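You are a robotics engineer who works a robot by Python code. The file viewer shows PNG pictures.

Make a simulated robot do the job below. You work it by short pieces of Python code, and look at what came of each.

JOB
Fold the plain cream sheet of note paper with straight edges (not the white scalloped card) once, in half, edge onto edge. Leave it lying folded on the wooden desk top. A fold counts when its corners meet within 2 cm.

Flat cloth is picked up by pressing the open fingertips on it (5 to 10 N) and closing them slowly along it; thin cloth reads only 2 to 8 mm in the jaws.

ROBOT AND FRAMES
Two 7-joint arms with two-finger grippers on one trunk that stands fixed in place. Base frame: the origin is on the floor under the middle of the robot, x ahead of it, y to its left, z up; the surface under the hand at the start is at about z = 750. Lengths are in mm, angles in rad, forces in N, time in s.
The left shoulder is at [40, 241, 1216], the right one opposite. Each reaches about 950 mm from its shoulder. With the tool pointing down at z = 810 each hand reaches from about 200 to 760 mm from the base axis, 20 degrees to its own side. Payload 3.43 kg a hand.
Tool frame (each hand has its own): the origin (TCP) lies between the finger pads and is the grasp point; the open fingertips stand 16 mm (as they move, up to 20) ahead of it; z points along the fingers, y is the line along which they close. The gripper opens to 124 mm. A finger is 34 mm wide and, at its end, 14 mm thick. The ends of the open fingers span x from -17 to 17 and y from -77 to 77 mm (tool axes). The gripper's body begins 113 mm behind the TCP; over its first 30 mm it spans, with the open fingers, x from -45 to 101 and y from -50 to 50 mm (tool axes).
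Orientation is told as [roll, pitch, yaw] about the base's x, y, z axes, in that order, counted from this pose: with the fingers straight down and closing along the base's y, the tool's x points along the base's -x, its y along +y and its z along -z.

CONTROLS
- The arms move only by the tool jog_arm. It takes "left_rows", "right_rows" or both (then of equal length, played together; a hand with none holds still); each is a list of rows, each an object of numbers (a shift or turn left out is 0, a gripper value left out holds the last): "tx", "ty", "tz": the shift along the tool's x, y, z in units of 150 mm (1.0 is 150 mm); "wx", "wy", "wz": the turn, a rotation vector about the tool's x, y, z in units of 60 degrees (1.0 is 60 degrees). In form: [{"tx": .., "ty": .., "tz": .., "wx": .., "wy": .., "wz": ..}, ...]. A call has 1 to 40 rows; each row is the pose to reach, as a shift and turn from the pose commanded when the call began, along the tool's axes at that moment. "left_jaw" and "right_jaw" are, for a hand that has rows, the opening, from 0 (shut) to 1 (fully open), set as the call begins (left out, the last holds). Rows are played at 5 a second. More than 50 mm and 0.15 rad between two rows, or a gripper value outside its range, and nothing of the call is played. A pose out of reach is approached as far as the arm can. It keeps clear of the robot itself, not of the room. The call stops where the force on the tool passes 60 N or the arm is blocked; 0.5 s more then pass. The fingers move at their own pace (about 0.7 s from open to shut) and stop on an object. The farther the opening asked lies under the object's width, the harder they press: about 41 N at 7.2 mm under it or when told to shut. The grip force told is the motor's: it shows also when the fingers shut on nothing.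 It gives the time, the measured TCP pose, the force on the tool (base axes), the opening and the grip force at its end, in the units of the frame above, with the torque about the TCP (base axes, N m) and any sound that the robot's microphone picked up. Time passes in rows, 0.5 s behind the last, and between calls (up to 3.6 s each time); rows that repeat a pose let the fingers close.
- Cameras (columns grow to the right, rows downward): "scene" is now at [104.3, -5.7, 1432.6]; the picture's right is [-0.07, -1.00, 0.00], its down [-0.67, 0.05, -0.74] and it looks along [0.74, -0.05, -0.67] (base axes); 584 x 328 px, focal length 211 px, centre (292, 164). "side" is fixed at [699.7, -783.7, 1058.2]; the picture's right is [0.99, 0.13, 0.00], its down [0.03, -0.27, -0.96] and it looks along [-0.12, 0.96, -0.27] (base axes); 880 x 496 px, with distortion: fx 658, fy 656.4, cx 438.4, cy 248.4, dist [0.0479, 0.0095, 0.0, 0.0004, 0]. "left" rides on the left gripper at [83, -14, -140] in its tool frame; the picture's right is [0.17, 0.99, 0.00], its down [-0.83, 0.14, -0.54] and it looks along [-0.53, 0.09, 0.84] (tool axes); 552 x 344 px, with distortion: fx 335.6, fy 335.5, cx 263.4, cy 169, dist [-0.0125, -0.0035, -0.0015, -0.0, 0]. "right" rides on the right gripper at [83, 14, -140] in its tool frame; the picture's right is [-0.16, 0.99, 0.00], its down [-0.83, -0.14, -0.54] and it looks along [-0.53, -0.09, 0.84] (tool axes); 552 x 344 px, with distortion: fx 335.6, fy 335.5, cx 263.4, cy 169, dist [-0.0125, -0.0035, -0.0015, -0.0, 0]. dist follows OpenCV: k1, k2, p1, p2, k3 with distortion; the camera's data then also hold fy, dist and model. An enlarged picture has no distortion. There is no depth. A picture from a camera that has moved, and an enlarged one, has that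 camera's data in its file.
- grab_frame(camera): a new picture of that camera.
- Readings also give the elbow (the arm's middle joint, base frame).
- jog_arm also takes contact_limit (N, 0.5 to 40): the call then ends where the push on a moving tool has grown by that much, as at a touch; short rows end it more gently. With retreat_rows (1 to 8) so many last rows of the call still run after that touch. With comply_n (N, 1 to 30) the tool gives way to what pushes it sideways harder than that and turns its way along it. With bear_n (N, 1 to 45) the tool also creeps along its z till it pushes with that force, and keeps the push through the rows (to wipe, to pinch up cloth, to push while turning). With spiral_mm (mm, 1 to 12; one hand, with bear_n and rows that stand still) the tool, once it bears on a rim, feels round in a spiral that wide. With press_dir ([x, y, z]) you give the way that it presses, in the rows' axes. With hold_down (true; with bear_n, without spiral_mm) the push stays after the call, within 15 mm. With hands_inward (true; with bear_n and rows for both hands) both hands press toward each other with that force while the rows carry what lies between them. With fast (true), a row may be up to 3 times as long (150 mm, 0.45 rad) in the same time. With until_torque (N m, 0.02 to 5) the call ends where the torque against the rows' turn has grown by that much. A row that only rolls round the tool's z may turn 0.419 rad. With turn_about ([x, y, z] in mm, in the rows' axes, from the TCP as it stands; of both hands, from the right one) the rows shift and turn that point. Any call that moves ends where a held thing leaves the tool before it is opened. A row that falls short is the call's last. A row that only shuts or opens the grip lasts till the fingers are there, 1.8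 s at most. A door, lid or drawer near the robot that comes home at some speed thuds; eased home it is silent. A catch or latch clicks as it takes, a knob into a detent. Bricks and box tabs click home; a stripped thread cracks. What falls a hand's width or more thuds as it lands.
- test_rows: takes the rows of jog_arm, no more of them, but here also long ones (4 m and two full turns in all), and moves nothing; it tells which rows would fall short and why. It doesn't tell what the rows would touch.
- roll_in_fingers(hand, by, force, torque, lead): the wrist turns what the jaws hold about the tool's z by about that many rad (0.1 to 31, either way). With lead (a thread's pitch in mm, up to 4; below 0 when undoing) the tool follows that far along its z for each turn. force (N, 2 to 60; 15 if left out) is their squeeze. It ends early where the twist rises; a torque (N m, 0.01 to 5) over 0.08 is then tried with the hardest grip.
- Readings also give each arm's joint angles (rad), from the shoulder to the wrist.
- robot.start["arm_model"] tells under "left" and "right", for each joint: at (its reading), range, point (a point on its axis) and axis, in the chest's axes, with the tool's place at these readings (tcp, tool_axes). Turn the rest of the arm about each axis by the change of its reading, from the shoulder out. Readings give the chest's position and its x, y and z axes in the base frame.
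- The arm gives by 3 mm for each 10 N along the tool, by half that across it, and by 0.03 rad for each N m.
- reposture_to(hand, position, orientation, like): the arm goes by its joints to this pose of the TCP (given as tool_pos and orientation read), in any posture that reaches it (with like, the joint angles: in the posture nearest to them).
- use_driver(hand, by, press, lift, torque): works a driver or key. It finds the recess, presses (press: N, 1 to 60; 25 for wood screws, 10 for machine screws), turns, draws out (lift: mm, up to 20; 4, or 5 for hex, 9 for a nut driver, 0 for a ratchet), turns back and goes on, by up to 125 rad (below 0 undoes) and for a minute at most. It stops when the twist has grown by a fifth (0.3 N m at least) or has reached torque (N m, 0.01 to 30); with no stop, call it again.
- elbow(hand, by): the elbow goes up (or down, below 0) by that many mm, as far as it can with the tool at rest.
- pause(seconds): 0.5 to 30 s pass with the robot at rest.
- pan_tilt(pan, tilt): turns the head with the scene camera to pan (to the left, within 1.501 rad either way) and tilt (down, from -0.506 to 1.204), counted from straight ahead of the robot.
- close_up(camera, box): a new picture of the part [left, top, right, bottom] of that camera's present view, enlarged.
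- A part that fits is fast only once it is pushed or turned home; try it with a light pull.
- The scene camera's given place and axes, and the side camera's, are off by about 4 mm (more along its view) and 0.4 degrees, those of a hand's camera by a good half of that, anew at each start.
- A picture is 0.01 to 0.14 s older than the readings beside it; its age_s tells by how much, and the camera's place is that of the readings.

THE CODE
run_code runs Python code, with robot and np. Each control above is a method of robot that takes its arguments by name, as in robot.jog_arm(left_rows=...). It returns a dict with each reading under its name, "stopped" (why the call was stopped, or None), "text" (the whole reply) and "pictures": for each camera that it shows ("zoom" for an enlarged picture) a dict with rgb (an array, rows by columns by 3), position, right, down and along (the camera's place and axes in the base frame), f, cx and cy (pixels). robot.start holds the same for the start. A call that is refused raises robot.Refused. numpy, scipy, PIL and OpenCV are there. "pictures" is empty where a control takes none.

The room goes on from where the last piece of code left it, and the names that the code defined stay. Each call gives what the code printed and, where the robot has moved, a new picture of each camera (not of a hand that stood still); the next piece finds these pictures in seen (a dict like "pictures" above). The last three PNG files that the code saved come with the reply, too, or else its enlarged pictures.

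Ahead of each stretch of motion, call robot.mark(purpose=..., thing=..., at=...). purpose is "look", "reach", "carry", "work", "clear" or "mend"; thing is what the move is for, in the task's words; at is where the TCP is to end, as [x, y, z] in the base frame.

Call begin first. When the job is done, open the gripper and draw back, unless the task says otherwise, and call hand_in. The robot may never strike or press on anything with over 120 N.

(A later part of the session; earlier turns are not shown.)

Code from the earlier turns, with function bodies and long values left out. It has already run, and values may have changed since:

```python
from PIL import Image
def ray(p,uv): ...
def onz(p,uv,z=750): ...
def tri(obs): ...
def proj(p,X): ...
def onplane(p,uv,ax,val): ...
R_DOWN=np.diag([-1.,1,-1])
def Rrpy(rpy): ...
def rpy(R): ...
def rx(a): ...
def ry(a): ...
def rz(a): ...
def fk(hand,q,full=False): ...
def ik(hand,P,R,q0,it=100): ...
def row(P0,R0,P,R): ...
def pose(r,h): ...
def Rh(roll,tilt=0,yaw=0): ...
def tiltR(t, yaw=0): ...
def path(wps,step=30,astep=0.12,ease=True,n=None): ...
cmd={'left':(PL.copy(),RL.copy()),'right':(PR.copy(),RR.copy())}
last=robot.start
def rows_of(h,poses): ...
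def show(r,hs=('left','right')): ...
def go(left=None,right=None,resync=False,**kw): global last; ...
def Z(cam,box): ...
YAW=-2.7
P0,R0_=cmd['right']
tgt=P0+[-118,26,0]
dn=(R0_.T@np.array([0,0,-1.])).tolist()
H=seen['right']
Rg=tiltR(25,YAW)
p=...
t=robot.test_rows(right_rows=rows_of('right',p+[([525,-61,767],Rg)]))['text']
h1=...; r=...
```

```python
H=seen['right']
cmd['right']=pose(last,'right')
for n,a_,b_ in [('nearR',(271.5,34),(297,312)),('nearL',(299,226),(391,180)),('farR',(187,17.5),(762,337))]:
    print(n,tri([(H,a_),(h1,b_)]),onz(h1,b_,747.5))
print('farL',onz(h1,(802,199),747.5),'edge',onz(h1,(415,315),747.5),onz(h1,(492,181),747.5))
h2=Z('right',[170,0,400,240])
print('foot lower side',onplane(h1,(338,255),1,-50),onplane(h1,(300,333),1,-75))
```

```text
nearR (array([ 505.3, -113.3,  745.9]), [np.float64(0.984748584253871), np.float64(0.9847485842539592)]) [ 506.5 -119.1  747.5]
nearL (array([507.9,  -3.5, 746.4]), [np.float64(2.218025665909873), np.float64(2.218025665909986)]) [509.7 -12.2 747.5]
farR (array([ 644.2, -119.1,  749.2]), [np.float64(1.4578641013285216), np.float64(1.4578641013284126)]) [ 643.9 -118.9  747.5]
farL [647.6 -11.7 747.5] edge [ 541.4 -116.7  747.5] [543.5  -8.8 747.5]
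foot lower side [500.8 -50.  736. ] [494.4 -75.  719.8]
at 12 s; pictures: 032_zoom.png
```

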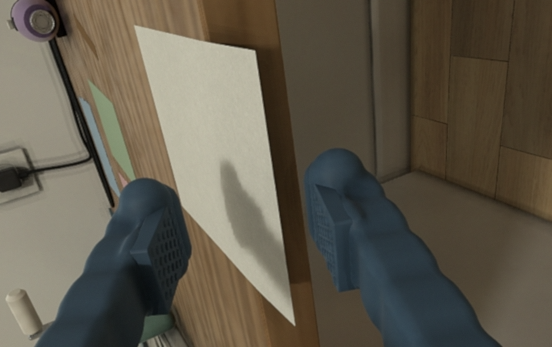

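```python
YAW=-2.0
Rg=tiltR(25,YAW)
robot.mark(purpose='reach',thing='cream sheet of note paper',at=[517,-60,764.5])
r=go(right=[([506,-59.4,764.3],Rg),([513,-59.7,764.5],Rg),([517,-60,764.5],Rg)])
r=go(right=[cmd['right']]*2,right_jaw=0)
h1=Z('side',[280,270,480,400])
h2=Z('right',[150,0,400,240])
from scipy.optimize import minimize
def rodsim(traj,Lf=115,Lg=40,mu=0.3,N=23,th0=None,pin_from=None):
    ds=Lf/N;B=Lg**3;th=th0.copy() if th0 is not None else np.zeros(N);out=[];xp=None;Nl=np.zeros(N);pin=None
    for k,(qx,qz,a) in enumerate(traj):
        a=-np.radians(a)
        if pin_from is not None and k==pin_from: pin=xp[-1]
        for rep in range(3):
            def E(t):
                c,s=np.cos(t),np.sin(t);x=qx+ds*np.cumsum(c);z=qz+ds*np.cumsum(s)
                d=np.diff(np.r_[a,t]);w=np.ones(N)*B/ds;w[0]*=2
                e=.5*(w*d*d).sum()+ds*z.sum();g=w*d;g=g-np.r_[g[1:],0]
                pen=np.minimum(z,0)*(x>540);e+=200*(pen**2).sum();gz=ds+400*pen;gx=np.zeros(N)
                if xp is not None:
                    dx=x-xp;q=np.sqrt(dx*dx+.01);e+=(mu*Nl*q).sum();gx+=mu*Nl*dx/q
                if pin is not None:
                    e+=200*((x[-1]-pin)**2+z[-1]**2+z[-3]**2);gx[-1]+=400*(x[-1]-pin);gz[-1]+=400*z[-1];gz[-3]+=400*z[-3]
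                GX=np.cumsum(gx[::-1])[::-1];GZ=np.cumsum(gz[::-1])[::-1]
                return e,g+ds*(-s*GX+c*GZ)
            th=minimize(E,th,jac=True,method='BFGS',options=dict(maxiter=300)).x
            x=qx+ds*np.cumsum(np.cos(th));z=qz+ds*np.cumsum(np.sin(th))
            Nl=.5*Nl+.5*(-400*np.minimum(z,0)*(x>540))
        xp=x;out.append((np.r_[qx,x],np.r_[qz,z]))
    return out,th
def lin(ws,n=10):
    o=[]
    for a_,b_ in zip(ws[:-1],ws[1:]): o+=[np.array(a_)+(np.array(b_)-np.array(a_))*u for u in np.linspace(0,1,n+1)[1:]]
    return o
for Lg in (35,50,65):
    ws=[(531,8,25),(540,60,45),(552,118,90),(600,105,90),(635,75,85),(640,50,70),(615,30,45),(595,15,30)]
    o,_=rodsim(lin(ws),Lg=Lg)
    print(Lg,[(round(o[i][0][-1]),round(o[i][1][-1]),round(o[i][0].max())) for i in range(9,len(o),10)])
```

```text
t 12.7 stopped: None
right [517.0, -60.3, 763.3] [-1.137, 0.001, 1.534] F [0.6, -0.3, 0.0] T [0.0, 0.0, -0.01] gap 43.5 gf 0.1 elbow [265.5, -372.6, 957.2]
t 14.3 stopped: stopped in row 1 (right hand): the force on the tool passed its limit at 96 N (the readings are from after the stop); the commanded pose is now the measured one
right [518.3, -60.6, 764.7] [-1.137, 0.001, 1.534] F [0.6, 0.2, 0.1] T [0.0, -0.01, -0.02] gap 1.4 gf 41.0 elbow [265.5, -372.6, 957.2]
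35 [(630, 0, 630), (555, 3, 555), (561, 0, 600), (567, 0, 635), (566, 0, 644), (534, 0, 623), (524, -2, 613)]
50 [(635, 0, 635), (555, 3, 555), (561, 0, 600), (563, 0, 635), (562, 0, 643), (531, 0, 622), (510, -5, 606)]
65 [(637, 0, 637), (555, 3, 555), (561, 0, 600), (561, 0, 635), (561, 0, 642), (531, 0, 621), (510, -3, 605)]
at 15 s; hardest force stop 96 N; pictures: scene, right, side, 035_zoom.png, 036_zoom.png
```

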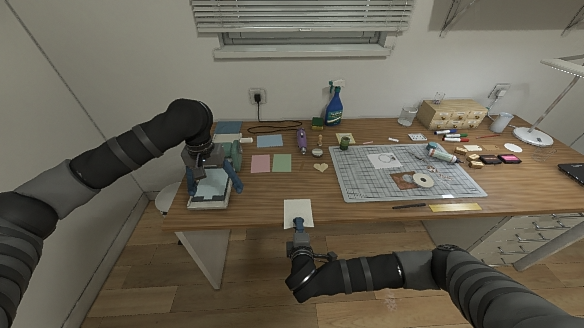

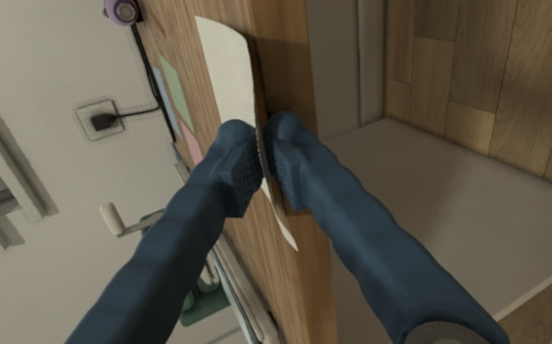

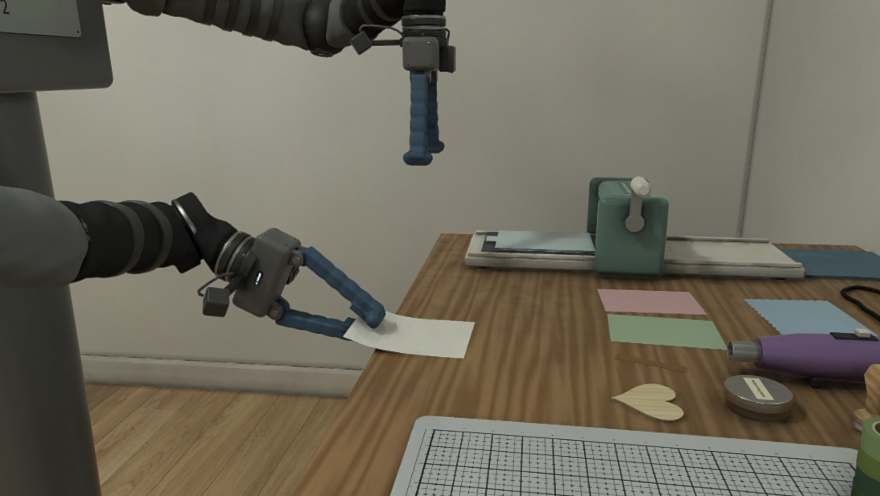

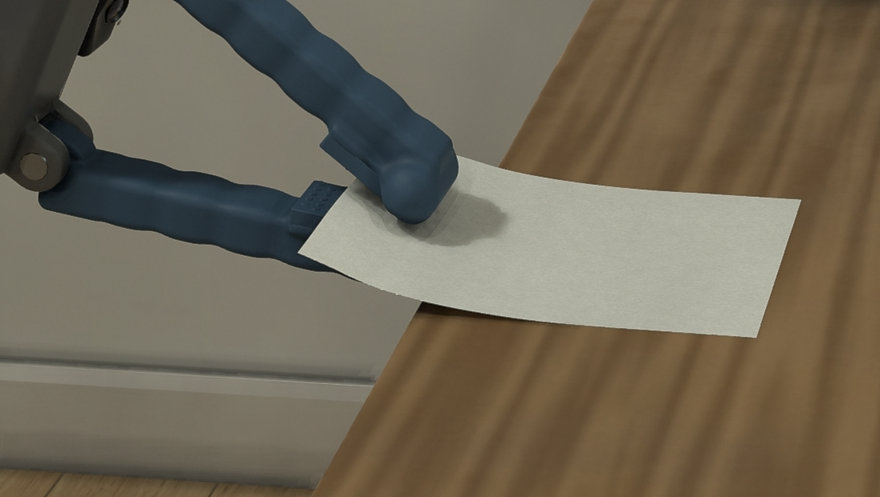

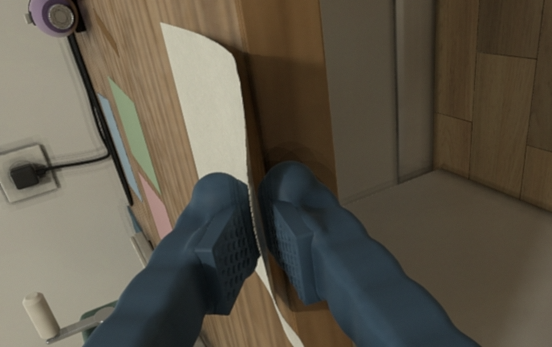

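```python
print(last['text'])
P,R=pose(last,'right');print('Q',P+16*R[:,2])
for n,uv,y in [('upper foot front',(458,165),-47),('upper foot front near',(433,205),-74),('upper foot bottom',(413,223),-76),('pad top corner',(322,146),-72),('pivot low',(33,166),-76),('paper corner',(298,252),-113)]:
    print(n,onplane(h1,uv,1,y))
print([ (uv,onplane(h1,uv,1,-117)) for uv in [(298,252),(350,277),(400,295),(450,308),(500,317),(600,327),(756,338)]])
h3=Z('side',[335,295,405,360])
h4=Z('right',[215,95,315,215])
s1=Z('scene',[265,190,335,245])
```

```text
time_s: 14.3
left_tool_pos: [554.5, 198.1, 943.4]
left_orientation: [0.0, 0.0, 0.001]
left_force: [-0.2, -0.3, 0.6]
left_mean force: [-0.36, -0.09, 0.12]
left_ft_torque: [0.0, -0.04, 0.0]
left_finger_gap: 124.1
left_gripper_force: 0.1
left_joint angles: [1.25, 0.661, -1.189, 1.669, 2.115, -2.21, 1.717]
left_elbow: [333.1, 446.9, 1129.9]
right_tool_pos: [518.3, -60.6, 764.7]
right_orientation: [-1.137, 0.001, 1.534]
right_force: [0.6, 0.2, 0.1]
right_mean force: [-0.37, -0.15, -0.39]
right_ft_torque: [0.0, -0.01, -0.02]
right_finger_gap: 1.4
right_gripper_force: 41.0
right_joint angles: [0.73, 0.45, -1.686, 1.847, 0.11, -1.801, 0.749]
right_elbow: [265.5, -372.6, 957.2]
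right joints allow a turn about the tool's z of: [3.665, -4.538]
chest position: [0.1, -0.4, 1214.3]
chest axes: [[1.0, 0.0, 0.0001], [0.0, 1.0, 0.0], [-0.0001, 0.0, 1.0]]
head pan, tilt: [-0.068, 0.735]
stops so far: 1, the hardest at 96 N
stopped in row 1 (right hand): the force on the tool passed its limit at 96 N (the readings are from after the stop); the commanded pose is now the measured one
Q [532.8 -61.1 758. ]
upper foot front [540.3 -47.  767.7]
upper foot front near [538.  -74.  764.8]
upper foot bottom [532.  -76.  759.3]
pad top corner [503.  -72.  781.8]
pivot low [411.  -76.  772.2]
paper corner [ 505.8 -113.   764. ]
[((298, 252), array([ 507. , -117. ,  765.7])), ((350, 277), array([ 522.3, -117. ,  758.6])), ((400, 295), array([ 537.2, -117. ,  753.7])), ((450, 308), array([ 552. , -117. ,  750.5])), ((500, 317), array([ 566.9, -117. ,  748.5])), ((600, 327), array([ 596.4, -117. ,  747. ])), ((756, 338), array([ 642. , -117. ,  746.2]))]
at 15 s; pictures: 038_zoom.png, 039_zoom.png, 040_zoom.png
```

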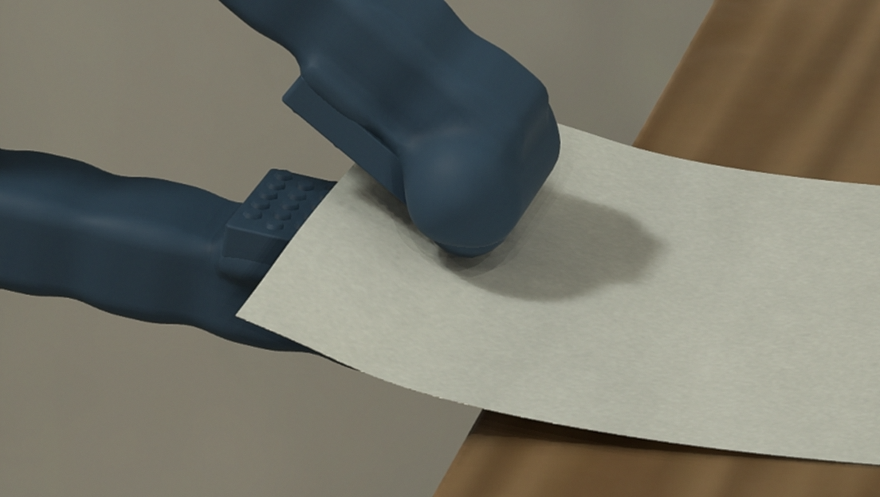

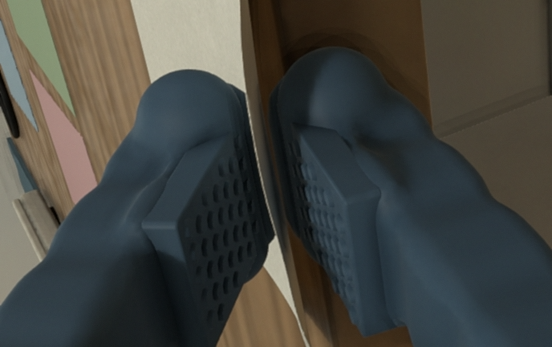

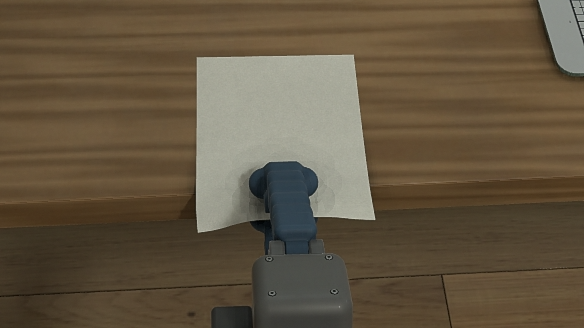

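```python
def rodpin(traj,xe,Lf=112,Lg=55,N=28,th0=None):
    ds=Lf/N;B=Lg**3;th=th0.copy();out=[];K=300
    for (qx,qz,a) in traj:
        a=-np.radians(a)
        def E(t):
            c,s=np.cos(t),np.sin(t);x=qx+ds*np.cumsum(c);z=qz+ds*np.cumsum(s)
            d=np.diff(np.r_[a,t]);w=np.ones(N)*B/ds;w[0]*=2
            e=.5*(w*d*d).sum()+ds*z.sum();g=w*d;g=g-np.r_[g[1:],0]
            pen=np.minimum(z,0);e+=K*(pen**2).sum()+K*(x[-1]-xe)**2;gz=ds+2*K*pen;gx=np.zeros(N);gx[-1]=2*K*(x[-1]-xe)
            GX=np.cumsum(gx[::-1])[::-1];GZ=np.cumsum(gz[::-1])[::-1]
            return e,g+ds*(-s*GX+c*GZ)
        th=minimize(E,th,jac=True,method='BFGS',options=dict(maxiter=600)).x
        x=qx+ds*np.cumsum(np.cos(th));z=qz+ds*np.cumsum(np.sin(th))
        Nn=(-2*K*np.minimum(z,0)).sum();Hh=-2*K*(x[-1]-xe)
        kap=np.abs(np.diff(np.r_[a,th]));kap[0]*=2
        out.append(dict(x=np.r_[qx,x],z=np.r_[qz,z],r=Hh/max(Nn,1e-6),Rmin=ds/kap.max(),q=(qx,qz,-np.degrees(a))))
    return out,th
from PIL import ImageDraw
im=Image.new('RGB',(1200,800),'white');dr=ImageDraw.Draw(im)
th0=np.radians(np.linspace(-85,-180,28))
for j,(ws) in enumerate([[(635,70,80),(625,58,45),(606,46,14),(598,30,14),(597,15,14)],[(635,70,80),(620,55,35),(600,42,0),(597,30,0),(597,15,0)]]):
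    o,_=rodpin([ws[0]]+lin(ws,4),565,th0=th0)
    for k in o:
        print(np.round(k['q']),'H/N %.2f Rmin %.1f top %.1f xmax %.1f'%(k['r'],k['Rmin'],k['z'].max(),k['x'].max()))
        dr.line([((x-540)*4+600*j,500-z*4) for x,z in zip(k['x'],k['z'])],fill='black')
    print()
im.save('sim.png')
```

```text
[635.  70.  80.] H/N -0.11 Rmin 50.6 top 70.0 xmax 635.8
[632.  67.  71.] H/N -0.11 Rmin 42.9 top 67.0 xmax 634.8
[630.  64.  63.] H/N -0.14 Rmin 36.8 top 64.0 xmax 634.2
[628.  61.  54.] H/N -0.12 Rmin 33.0 top 61.0 xmax 634.0
[625.  58.  45.] H/N -0.09 Rmin 30.4 top 58.0 xmax 633.9
[620.  55.  37.] H/N 0.08 Rmin 27.5 top 55.0 xmax 632.6
[616.  52.  30.] H/N 0.13 Rmin 24.1 top 52.0 xmax 631.5
[611.  49.  22.] H/N 0.14 Rmin 21.5 top 49.0 xmax 630.4
[606.  46.  14.] H/N 0.11 Rmin 19.5 top 46.0 xmax 629.3
[604.  42.  14.] H/N 0.14 Rmin 17.0 top 42.0 xmax 629.6
[602.  38.  14.] H/N 0.13 Rmin 14.9 top 38.0 xmax 629.8
[600.  34.  14.] H/N 0.10 Rmin 13.2 top 34.0 xmax 630.0
[598.  30.  14.] H/N 0.06 Rmin 11.9 top 30.0 xmax 630.0
[598.  26.  14.] H/N 0.02 Rmin 10.8 top 26.2 xmax 630.7
[598.  22.  14.] H/N -0.03 Rmin 9.9 top 22.9 xmax 631.2
[597.  19.  14.] H/N -0.08 Rmin 9.1 top 20.7 xmax 631.5
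[597.  15.  14.] H/N -0.14 Rmin 8.5 top 19.2 xmax 631.7

[635.  70.  80.] H/N -0.11 Rmin 50.6 top 70.0 xmax 635.8
[631.  66.  69.] H/N -0.06 Rmin 42.4 top 66.2 xmax 634.2
[628.  62.  58.] H/N -0.04 Rmin 36.7 top 62.5 xmax 633.3
[624.  59.  46.] H/N 0.01 Rmin 31.8 top 58.8 xmax 632.9
[620.  55.  35.] H/N 0.02 Rmin 27.3 top 55.0 xmax 632.7
[615.  52.  26.] H/N 0.08 Rmin 24.0 top 51.8 xmax 631.5
[610.  48.  18.] H/N 0.08 Rmin 21.3 top 48.5 xmax 630.3
[605.  45.   9.] H/N 0.06 Rmin 19.4 top 45.2 xmax 629.0
[600.  42.   0.] H/N 0.02 Rmin 18.0 top 42.0 xmax 627.4
[599.  39.   0.] H/N 0.04 Rmin 16.5 top 39.0 xmax 627.9
[598.  36.   0.] H/N 0.04 Rmin 15.1 top 36.0 xmax 628.4
[598.  33.   0.] H/N 0.03 Rmin 13.9 top 33.0 xmax 628.8
[597.  30.   0.] H/N 0.01 Rmin 12.9 top 30.3 xmax 629.1
[597.  26.   0.] H/N -0.02 Rmin 11.7 top 27.2 xmax 629.8
[597.  22.   0.] H/N -0.05 Rmin 10.7 top 24.5 xmax 630.5
[597.  19.   0.] H/N -0.10 Rmin 9.8 top 22.4 xmax 630.9
[597.  15.   0.] H/N -0.15 Rmin 9.1 top 20.5 xmax 631.2
at 15 s; pictures: sim.png
```

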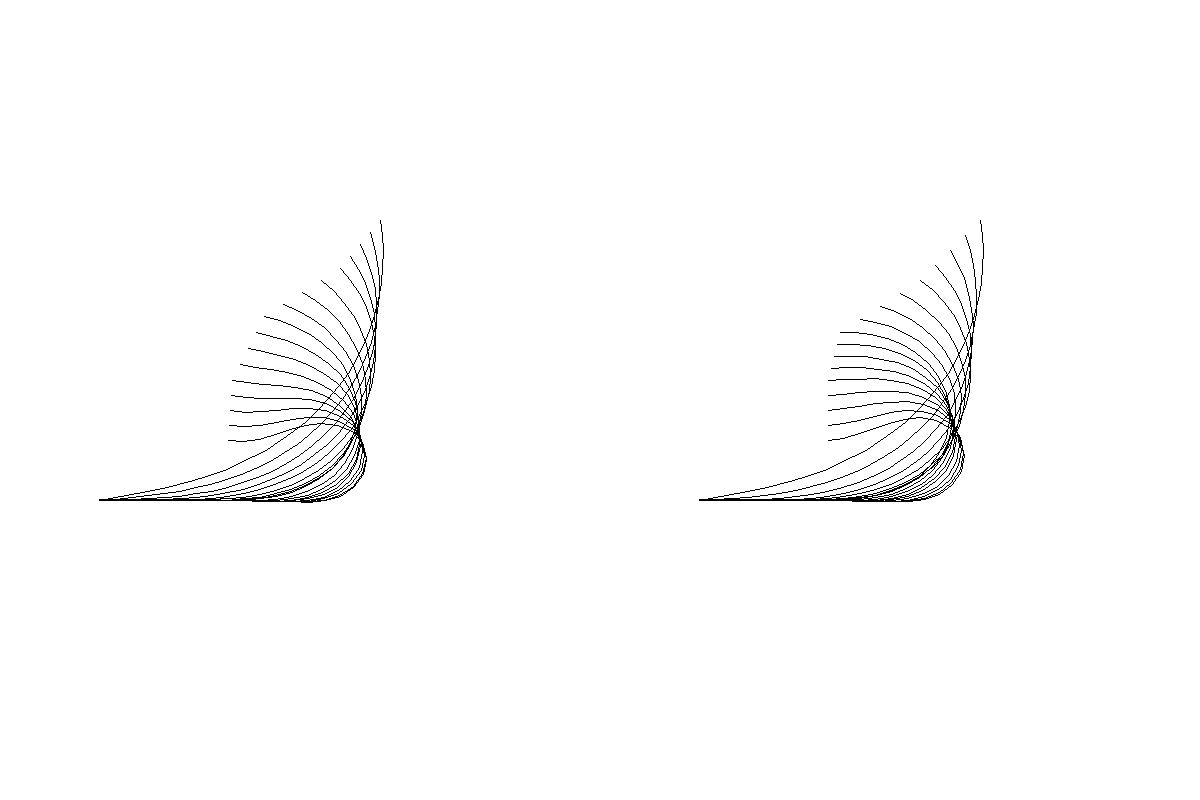

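```python
def Qpose(qx,qz,t,y=None):
    R=tiltR(t,YAW)
    y=(-61-(qx-533)*np.tan(np.radians(-YAW))) if y is None else y
    return (np.array([qx,y,qz])-16*R[:,2],R)
ws=[(532.8,8,25),(536,55,45),(543,98,72),(552,116,94),(585,109,95),(615,90,90),(633,70,78)]
for Lg in (45,60):
    o,_=rodsim(lin(ws,6),Lf=112,Lg=Lg)
    print(Lg,[(round(o[i][0][-1]),round(o[i][1][-1]),round(o[i][0].max())) for i in range(5,len(o),6)])
cmd['right']=pose(last,'right')
wp=[cmd['right']]+[Qpose(x,750+z,t) for x,z,t in ws[1:]]
p=path(wp,step=14,astep=0.09)
t=robot.test_rows(right_rows=rows_of('right',p))['text'];print(len(p),t)
if t.startswith('every'):
    robot.mark(purpose='work',thing='cream sheet of note paper',at=wp[-1][0].round().tolist())
    r=go(right=p)
    h1=Z('side',[350,230,570,380])
```

```text
45 [(630, 0, 630), (595, 0, 595), (550, 4, 552), (565, 0, 585), (562, 0, 615), (564, 0, 634)]
60 [(632, 0, 632), (596, 0, 596), (548, 4, 552), (564, 0, 585), (558, 0, 615), (563, 0, 634)]
23 every row is in reach
t 20.5 stopped: None
right [630.9, -64.3, 835.0] [-0.208, 0.001, 1.533] F [-0.2, -0.5, -0.4] T [0.0, -0.02, 0.05] gap 1.4 gf 41.1 elbow [361.4, -314.9, 1054.4]
at 21 s; pictures: scene, right, side, 043_zoom.png
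```

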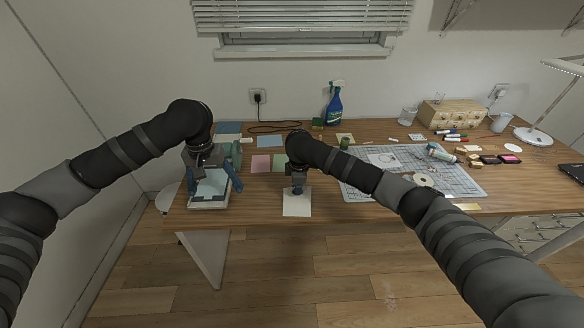

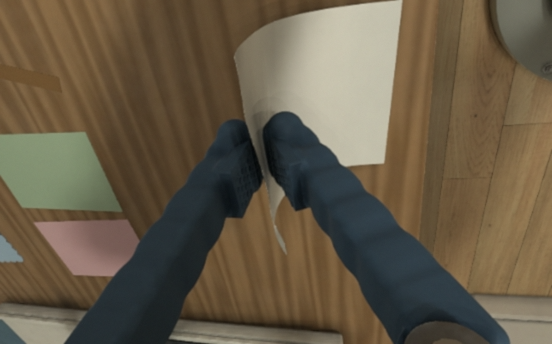

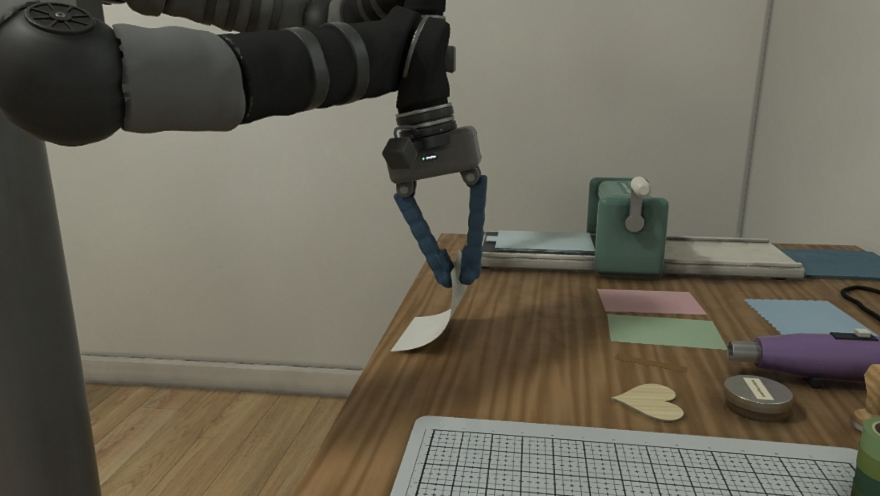

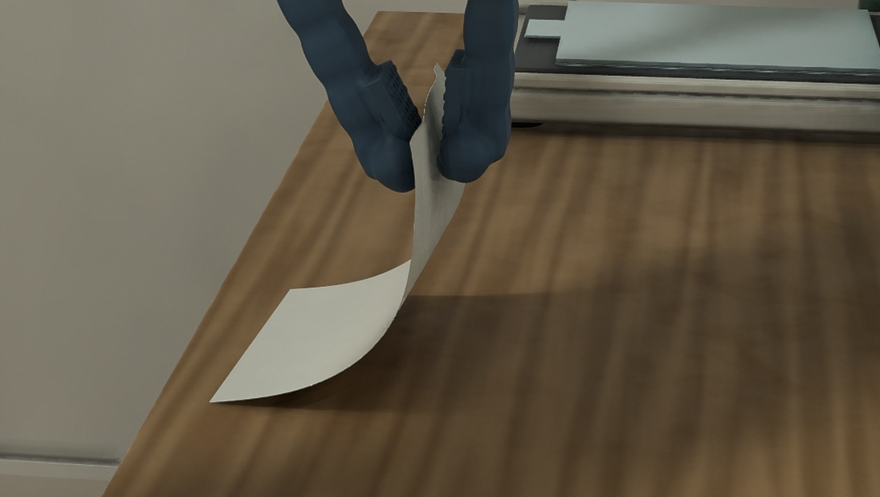

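```python
H=seen['right']
print('hand',onz(H,(402,0.5)),onz(H,(384.5,163)))
print('side',onz(h1,(209.5,402.5),747.5),onz(h1,(290,290),747.5))
prof=[onplane(h1,uv,1,-116) for uv in [(209.5,402.5),(260,398),(310,386),(350,366),(380,339),(400,308),(411,270),(414,230),(414,180),(411,143)]]
print(np.array(prof),'len',np.linalg.norm(np.diff(prof,axis=0),axis=1).sum())
P,R=pose(last,'right');Q=P+16*R[:,2];print('Q',Q)
print('held corners',onplane(h1,(411,143),1,-116)-Q,tri([(H,(286.5,254)),(h1,(436,64))]))
s1=Z('scene',[262,170,332,225])
th0=np.radians(np.linspace(-85,-180,28))
for a_end in (14,25):
    ws=[(634,69,78),(627,58,50),(613,46,a_end+5),(603,31,a_end),(597,15,a_end)]
    o,_=rodpin([ws[0]]+lin(ws,2),565,th0=th0)
    for k in o: print(np.round(k['q']),'H/N %.2f Rmin %.1f top %.1f xmax %.1f'%(k['r'],k['Rmin'],k['z'].max(),k['x'].max()))
```

```text
hand [ 556.4 -110.2  750. ] [566.9  -2.9 750. ]
side [ 559.6 -112.1  747.5] [570.1  -6.2 747.5]
[[ 560.4 -116.   749.3]
 [ 577.8 -116.   751.9]
 [ 594.9 -116.   757.3]
 [ 608.4 -116.   765.3]
 [ 618.5 -116.   775.5]
 [ 625.1 -116.   786.9]
 [ 628.7 -116.   800.4]
 [ 629.6 -116.   814.4]
 [ 629.5 -116.   831.6]
 [ 628.5 -116.   844.1]] len 136.5228782238193
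Q [634.2 -64.4 819.3]
held corners [ -5.7 -51.6  24.8] (array([626.2,  -4. , 839.8]), [np.float64(0.5172182507737181), np.float64(0.5172182507737437)])
[634.  69.  78.] H/N -0.02 Rmin 51.5 top 69.0 xmax 635.1
[630.  64.  64.] H/N -0.07 Rmin 38.8 top 63.5 xmax 634.4
[627.  58.  50.] H/N -0.02 Rmin 32.2 top 58.0 xmax 634.6
[620.  52.  34.] H/N 0.13 Rmin 25.0 top 52.0 xmax 633.5
[613.  46.  19.] H/N 0.11 Rmin 20.0 top 46.0 xmax 632.5
[608.  38.  16.] H/N 0.15 Rmin 15.3 top 38.5 xmax 632.6
[603.  31.  14.] H/N 0.08 Rmin 12.2 top 31.0 xmax 632.2
[600.  23.  14.] H/N -0.01 Rmin 10.0 top 23.0 xmax 632.3
[597.  15.  14.] H/N -0.14 Rmin 8.5 top 19.2 xmax 631.7
[634.  69.  78.] H/N -0.02 Rmin 51.5 top 69.0 xmax 635.1
[630.  64.  64.] H/N -0.07 Rmin 38.8 top 63.5 xmax 634.4
[627.  58.  50.] H/N -0.02 Rmin 32.2 top 58.0 xmax 634.6
[620.  52.  40.] H/N 0.25 Rmin 24.6 top 52.0 xmax 633.2
[613.  46.  30.] H/N 0.25 Rmin 18.9 top 46.0 xmax 632.3
[608.  38.  28.] H/N 0.20 Rmin 14.2 top 38.5 xmax 632.7
[603.  31.  25.] H/N 0.11 Rmin 11.4 top 31.0 xmax 632.4
[600.  23.  25.] H/N -0.01 Rmin 9.4 top 23.0 xmax 632.6
[597.  15.  25.] H/N -0.14 Rmin 8.1 top 18.2 xmax 631.9
at 22 s; pictures: 045_zoom.png
```

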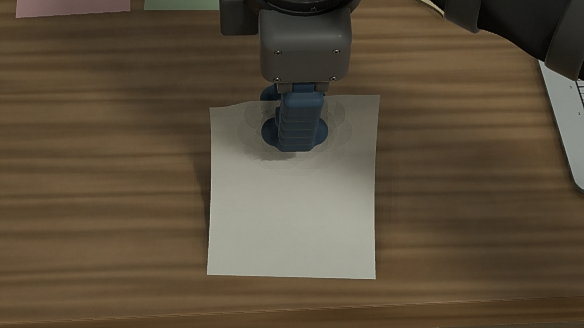

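```python
h3=Z('side',[415,235,505,300])
h4=Z('right',[190,20,350,280])
print('baseR',tri([(H,(402,0.5)),(h1,(209.5,402.5)),(s1,(375.5,279))]),onz(s1,(375.5,279),748))
print('baseL',tri([(H,(384.5,163)),(h1,(290,290)),(s1,(207,274.5))]),onz(s1,(207,274.5),748))
print('heldR',tri([(h1,(411,143)),(s1,(380,95))]))
print('heldL',tri([(H,(286.5,254)),(h1,(436,64)),(s1,(209,107))]),tri([(h1,(436,64)),(s1,(209,107))]))
print('foot',tri([(h1,(400,180)),(s1,(322,133))]))
```

```text
baseR (array([ 557.8, -109.2,  746.5]), [np.float64(1.8495690315250772), np.float64(1.29656884374758), np.float64(0.7784894359941453)]) [ 557.5 -108.5  748. ]
baseL (array([568.3,  -1.3, 746.4]), [np.float64(1.74826314573168), np.float64(1.334842521252144), np.float64(0.7838254065791712)]) [568.1  -1.6 748. ]
heldR (array([ 628.2, -115. ,  843.6]), [np.float64(0.22348951061047093), np.float64(0.22348951061064581)])
heldL (array([626.2,  -7.2, 841.6]), [np.float64(1.153826315578278), np.float64(1.1975471399596584), np.float64(0.7494587710939316)]) (array([626.6,  -7.8, 841. ]), [np.float64(0.6683302700703614), np.float64(0.6683302700702716)])
foot (array([620.7, -78.5, 818.6]), [np.float64(0.07532126951157667), np.float64(0.0753212695118664)])
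at 22 s; pictures: 046_zoom.png, 047_zoom.png
```

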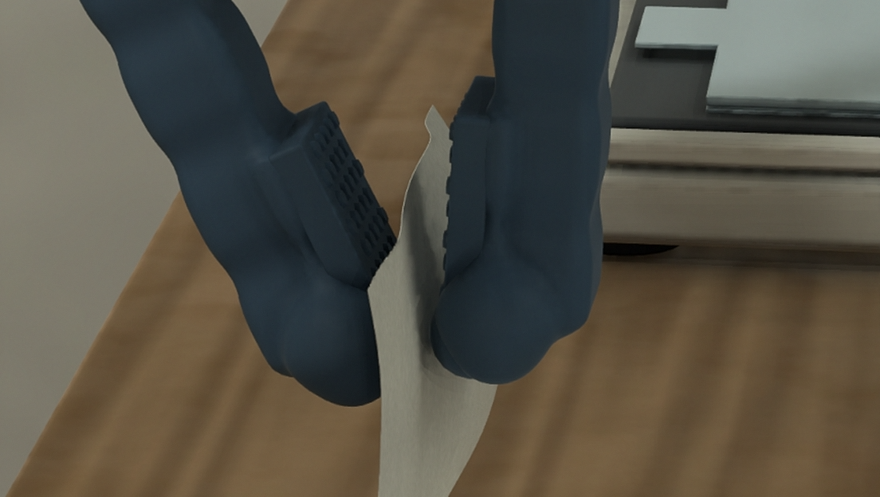

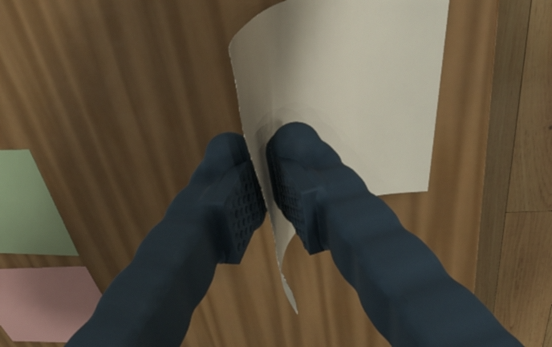

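```python
def QP(qx,qy,qz,t,yaw):
    R=tiltR(t,yaw);return (np.array([qx,qy,qz],float)-16*R[:,2],R)
wpA=[cmd['right'],QP(626,-64,807,48,-3.2),QP(611,-63,794,27,-4.4),QP(601,-62,781,25,-4.6),QP(596,-61.5,771,25,-4.6)]
def RB(phi,yaw=-5.6,fw=0): return rz(yaw)@rx(-phi)@ry(-fw)@R_DOWN
print(np.round(RB(15),2))
for phi,yaw in ((15,-5.6),(22,-5.6),(20,-25)):
    Rb=RB(phi,yaw)
    L=[([620,60,880],Rb),([636,-40,820],Rb),([636,-62,790],Rb),([636,-62,767],Rb),([634,-100,767],Rb)]
    Rr=wpA[1:]+[QP(595,-61.5,762,25,-4.6)]
    print(phi,yaw,robot.test_rows(left_rows=rows_of('left',L),right_rows=rows_of('right',Rr))['text'])
```

```text
[[-1.   0.1 -0. ]
 [ 0.1  1.  -0.3]
 [ 0.  -0.3 -1. ]]
15 -5.6 every row is in reach
22 -5.6 every row is in reach
20 -25 left hand would fall short: row 4, 5 (row 4: the arm is stretched; short by 9.0 mm and 0.0 rad; no clear posture reaches the last pose from here)
at 22 s; pictures: scene, side
```

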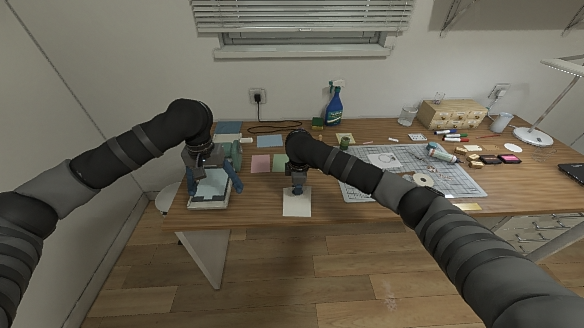

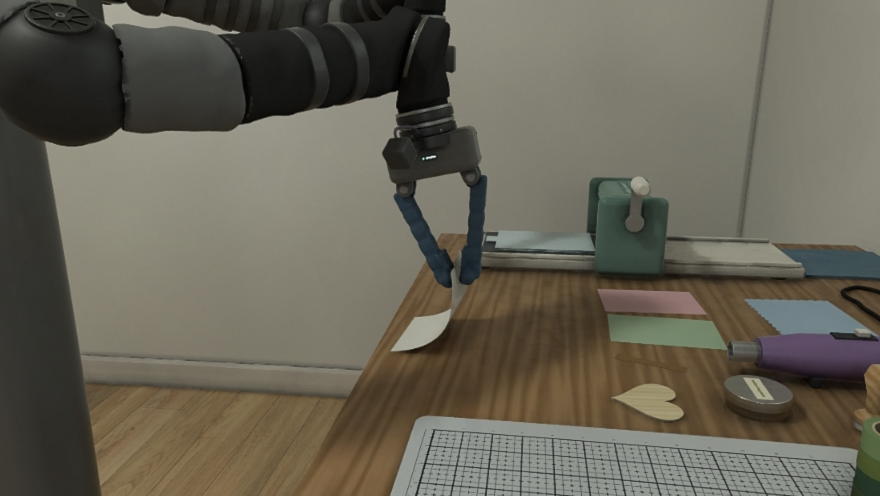

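```python
Rb=RB(15,-5.6)
pa=path(wpA,n=16)
pb=path([cmd['left'],([600,110,910],RB(8,-3)),([628,25,845],Rb)],n=16)
t=robot.test_rows(left_rows=rows_of('left',pb),right_rows=rows_of('right',pa))['text'];print(t)
if t.startswith('every'):
    robot.mark(purpose='work',thing='cream sheet of note paper',at=wpA[-1][0].round().tolist())
    r=go(left=pb,right=pa,left_jaw=0)
    h1=Z('side',[360,280,500,370])
    s1=Z('scene',[262,175,332,230])
    h2=Z('right',[150,0,400,260])
```

```text
every row is in reach
t 25.3 stopped: None
left [627.3, 25.4, 845.5] [-0.26, -0.002, -0.093] F [1.2, 0.4, 0.0] T [-0.03, -0.01, 0.01] gap 0.0 gf 35.2 elbow [367.8, 293.1, 1059.8]
right [581.9, -58.9, 776.7] [-1.134, 0.0, 1.494] F [0.2, 0.8, 1.1] T [-0.02, -0.03, 0.01] gap 1.4 gf 40.4 elbow [266.2, -356.4, 948.0]
at 25 s; pictures: scene, right, left, side, 054_zoom.png, 055_zoom.png, 056_zoom.png
```

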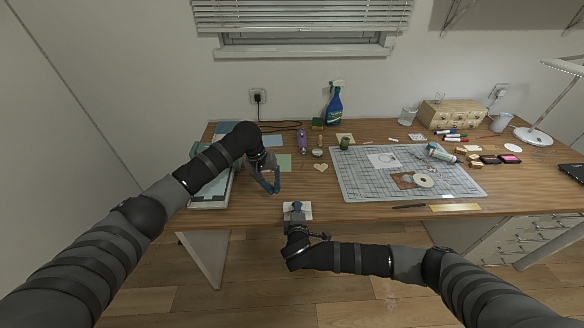

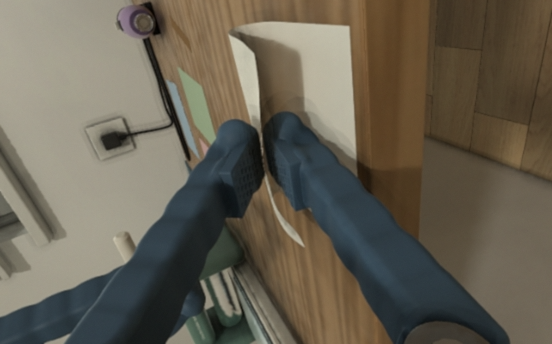

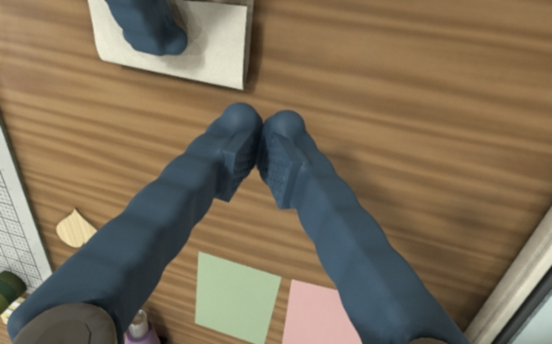

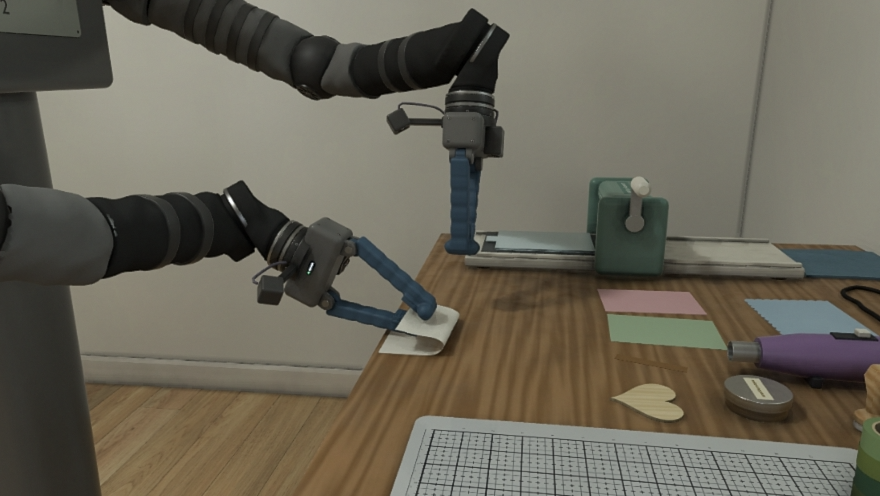

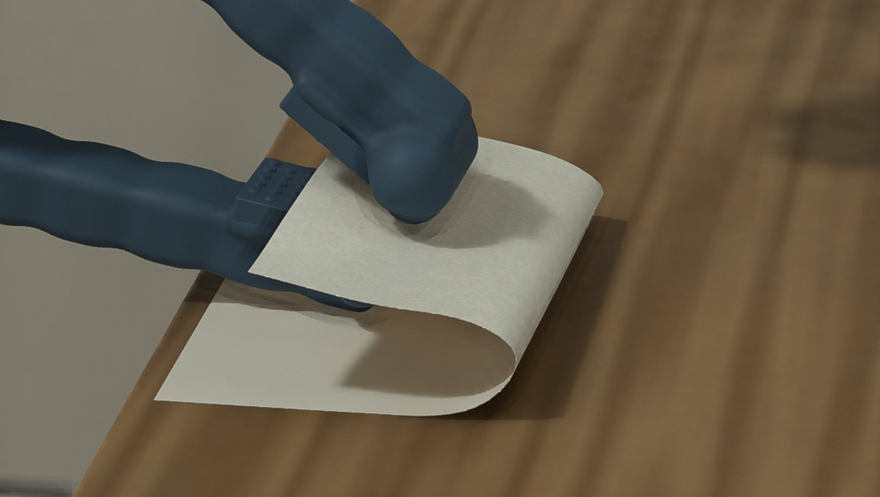

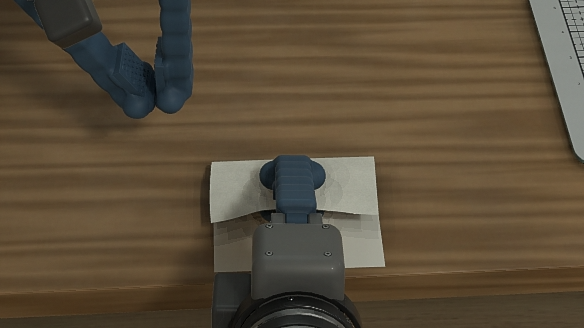

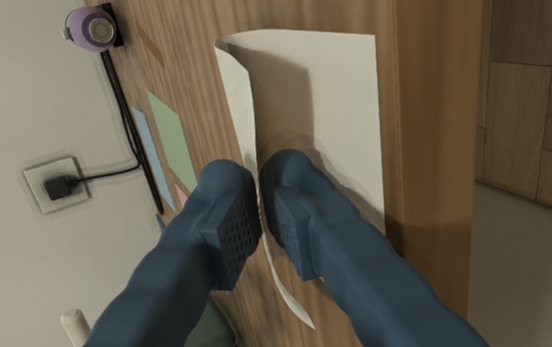

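```python
H=seen['right'];HL=seen['left']
bR=tri([(h2,(375,35)),(h1,(154,400)),(s1,(385,266))]);print('baseR',bR)
print('baseL',onz(h1,(212,303),747.5),onz(s1,(215,270),747),'hand edge pt',onz(h2,(386,235),750),onz(h2,(375,35),750),'deskedge',onz(h2,(393,35),750),onz(h2,(402,235),750))
fR=tri([(h1,(248,272)),(s1,(377.5,215))]);print('flapR',fR)
fL=tri([(h2,(315,329)),(s1,(210,223))]);print('flapL',fL)
P,R=pose(last,'right');Q=P+16*R[:,2];print('Q',Q)
prof=np.array([onplane(h1,uv,1,-115) for uv in [(154,400),(300,409),(400,415),(440,416),(475,409),(500,393),(513,373),(514,356),(503,338),(480,324),(440,313),(380,307),(320,292),(248,272)]])
print(prof,np.cumsum(np.linalg.norm(np.diff(prof,axis=0),axis=1)))
print('nose L',onplane(h1,(602,192),1,-5), 'scene nose',onz(s1,(211,162),765),onz(s1,(374,156),765))
h5=Z('left',[70,0,290,137])
```

```text
baseR (array([ 546.5, -114.2,  746.9]), [np.float64(1.5322183344457823), np.float64(0.5527298289306787), np.float64(1.3621553619072144)])
baseL [548.5 -65.9 747.5] [549.8  -6.  747. ] hand edge pt [546.4 -54.8 750. ] [ 544.4 -115.5  750. ] deskedge [ 537.4 -115.6  750. ] [538.5 -58.3 750. ]
flapR (array([ 565.3, -109.3,  773.6]), [np.float64(0.13244459827703914), np.float64(0.13244459827689684)])
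flapL (array([571.7,  -4.9, 768.4]), [np.float64(1.5036920329318062), np.float64(1.503692032931686)])
Q [596.4 -60.  769.9]
[[ 546.3 -115.   746.8]
 [ 576.5 -115.   746.5]
 [ 597.  -115.   746.4]
 [ 605.2 -115.   746.7]
 [ 612.3 -115.   748.6]
 [ 617.3 -115.   752.4]
 [ 620.  -115.   756.9]
 [ 620.2 -115.   760.6]
 [ 617.9 -115.   764.4]
 [ 613.3 -115.   767.1]
 [ 605.2 -115.   769.1]
 [ 593.1 -115.   769.7]
 [ 580.9 -115.   772.3]
 [ 566.3 -115.   775.9]] [ 30.2  50.7  58.8  66.2  72.6  77.8  81.5  85.8  91.2  99.5 111.7 124.1
 139.2]
nose L [627.3  -5.  753.5] scene nose [620.4  -6.6 765. ] [ 618.1 -114.7  765. ]
at 25 s; pictures: 058_zoom.png
```

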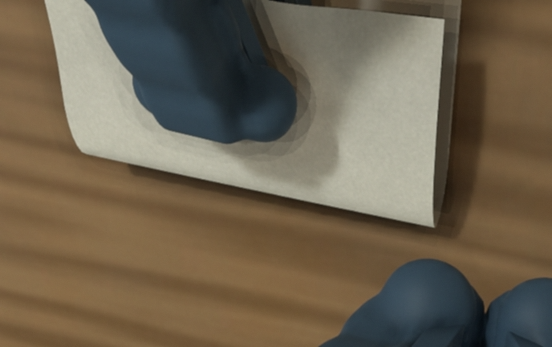

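```python
th0=np.radians(np.r_[np.linspace(-20,-180,14),np.full(14,-180)])
for a_ in (20,12,3):
  print('angle',a_)
  for h in (14,17,20,25,32):
    offs=[54,50,48,44,40,36,32]
    o,_=rodpin([(548+f,h,a_) for f in offs],548,th0=th0)
    print('  h',h,' '.join('%d:%.2f(R%.1f)'%(f,k['r'],k['Rmin']) for f,k in zip(offs,o)))
o,_=rodpin([(596.4,20,20)],548,th0=th0);k=o[0]
print(np.c_[k['x'],k['z']][::2].T)
```

```text
angle 20
  h 14 54:-0.07(R6.7) 50:-0.09(R7.0) 48:-0.10(R7.0) 44:-0.12(R7.3) 40:-0.13(R7.6) 36:-0.14(R7.8) 32:-0.15(R8.1)
  h 17 54:-0.01(R7.3) 50:-0.04(R7.6) 48:-0.04(R7.6) 44:-0.07(R7.9) 40:-0.08(R8.1) 36:-0.09(R8.4) 32:-0.11(R8.6)
  h 20 54:0.03(R8.1) 50:0.02(R8.2) 48:0.00(R8.3) 44:-0.01(R8.6) 40:-0.04(R8.7) 36:-0.05(R9.0) 32:-0.06(R9.1)
  h 25 54:0.10(R9.6) 50:0.08(R9.6) 48:0.08(R9.7) 44:0.05(R9.8) 40:0.04(R9.9) 36:0.02(R10.1) 32:0.00(R10.2)
  h 32 54:0.17(R12.5) 50:0.15(R12.3) 48:0.14(R12.2) 44:0.13(R12.1) 40:0.11(R12.1) 36:0.10(R12.1) 32:0.08(R12.2)
angle 12
  h 14 54:-0.08(R6.9) 50:-0.10(R7.3) 48:-0.10(R7.3) 44:-0.12(R7.6) 40:-0.13(R7.8) 36:-0.14(R8.1) 32:-0.15(R8.4)
  h 17 54:-0.02(R7.6) 50:-0.05(R7.9) 48:-0.05(R7.9) 44:-0.07(R8.2) 40:-0.09(R8.4) 36:-0.10(R8.7) 32:-0.10(R8.9)
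  h 20 54:0.02(R8.4) 50:-0.00(R8.6) 48:-0.01(R8.6) 44:-0.03(R8.9) 40:-0.04(R9.0) 36:-0.06(R9.3) 32:-0.07(R9.5)
  h 25 54:0.07(R10.1) 50:0.06(R10.0) 48:0.05(R10.1) 44:0.04(R10.2) 40:0.02(R10.3) 36:0.01(R10.5) 32:-0.00(R10.6)
  h 32 54:0.11(R13.0) 50:0.11(R12.8) 48:0.11(R12.8) 44:0.10(R12.7) 40:0.09(R12.7) 36:0.08(R12.6) 32:0.07(R12.7)
angle 3
  h 14 54:-0.09(R7.2) 50:-0.11(R7.6) 48:-0.11(R7.6) 44:-0.13(R7.9) 40:-0.14(R8.2) 36:-0.15(R8.5) 32:-0.15(R8.7)
  h 17 54:-0.05(R7.9) 50:-0.06(R8.2) 48:-0.07(R8.3) 44:-0.08(R8.5) 40:-0.10(R8.8) 36:-0.11(R9.0) 32:-0.12(R9.3)
  h 20 54:-0.01(R8.8) 50:-0.03(R9.0) 48:-0.03(R9.0) 44:-0.05(R9.3) 40:-0.05(R9.4) 36:-0.07(R9.7) 32:-0.08(R9.9)
  h 25 54:0.03(R10.5) 50:0.02(R10.5) 48:0.02(R10.6) 44:0.01(R10.8) 40:0.00(R10.8) 36:-0.01(R11.0) 32:-0.02(R11.2)
  h 32 54:0.02(R13.6) 50:0.04(R13.4) 48:0.04(R13.4) 44:0.05(R13.3) 40:0.05(R13.3) 36:0.04(R13.3) 32:0.04(R13.3)
[[596.4 604.3 612.3 619.7 623.1 619.4 612.  604.  596.  588.  580.  572.
  564.  556.  548. ]
 [ 20.   19.   18.9  16.    9.    2.2  -0.5  -0.5  -0.1   0.    0.1   0.1
    0.   -0.   -0. ]]
at 25 s; pictures: none, as the robot has not moved
```

```python
cmd['right']=pose(last,'right')
wp=[cmd['right'],QP(590,-60.7,768,25,-3.5),QP(580,-62,767,25,-2.1)]
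robot.mark(purpose='work',thing='cream sheet of note paper',at=wp[-1][0].round().tolist())
r=go(right=path(wp,n=7))
h1=Z('side',[360,280,500,370])
s1=Z('scene',[262,175,332,230])
h2=Z('right',[150,0,400,260])
```

```text
t 27.1 stopped: None
right [565.8, -63.0, 774.1] [-1.135, 0.001, 1.529] F [0.4, 0.7, 0.2] T [-0.02, 0.01, 0.02] gap 1.4 gf 40.4 elbow [261.3, -368.3, 949.6]
at 28 s; pictures: scene, right, side, 060_zoom.png, 061_zoom.png, 062_zoom.png
```

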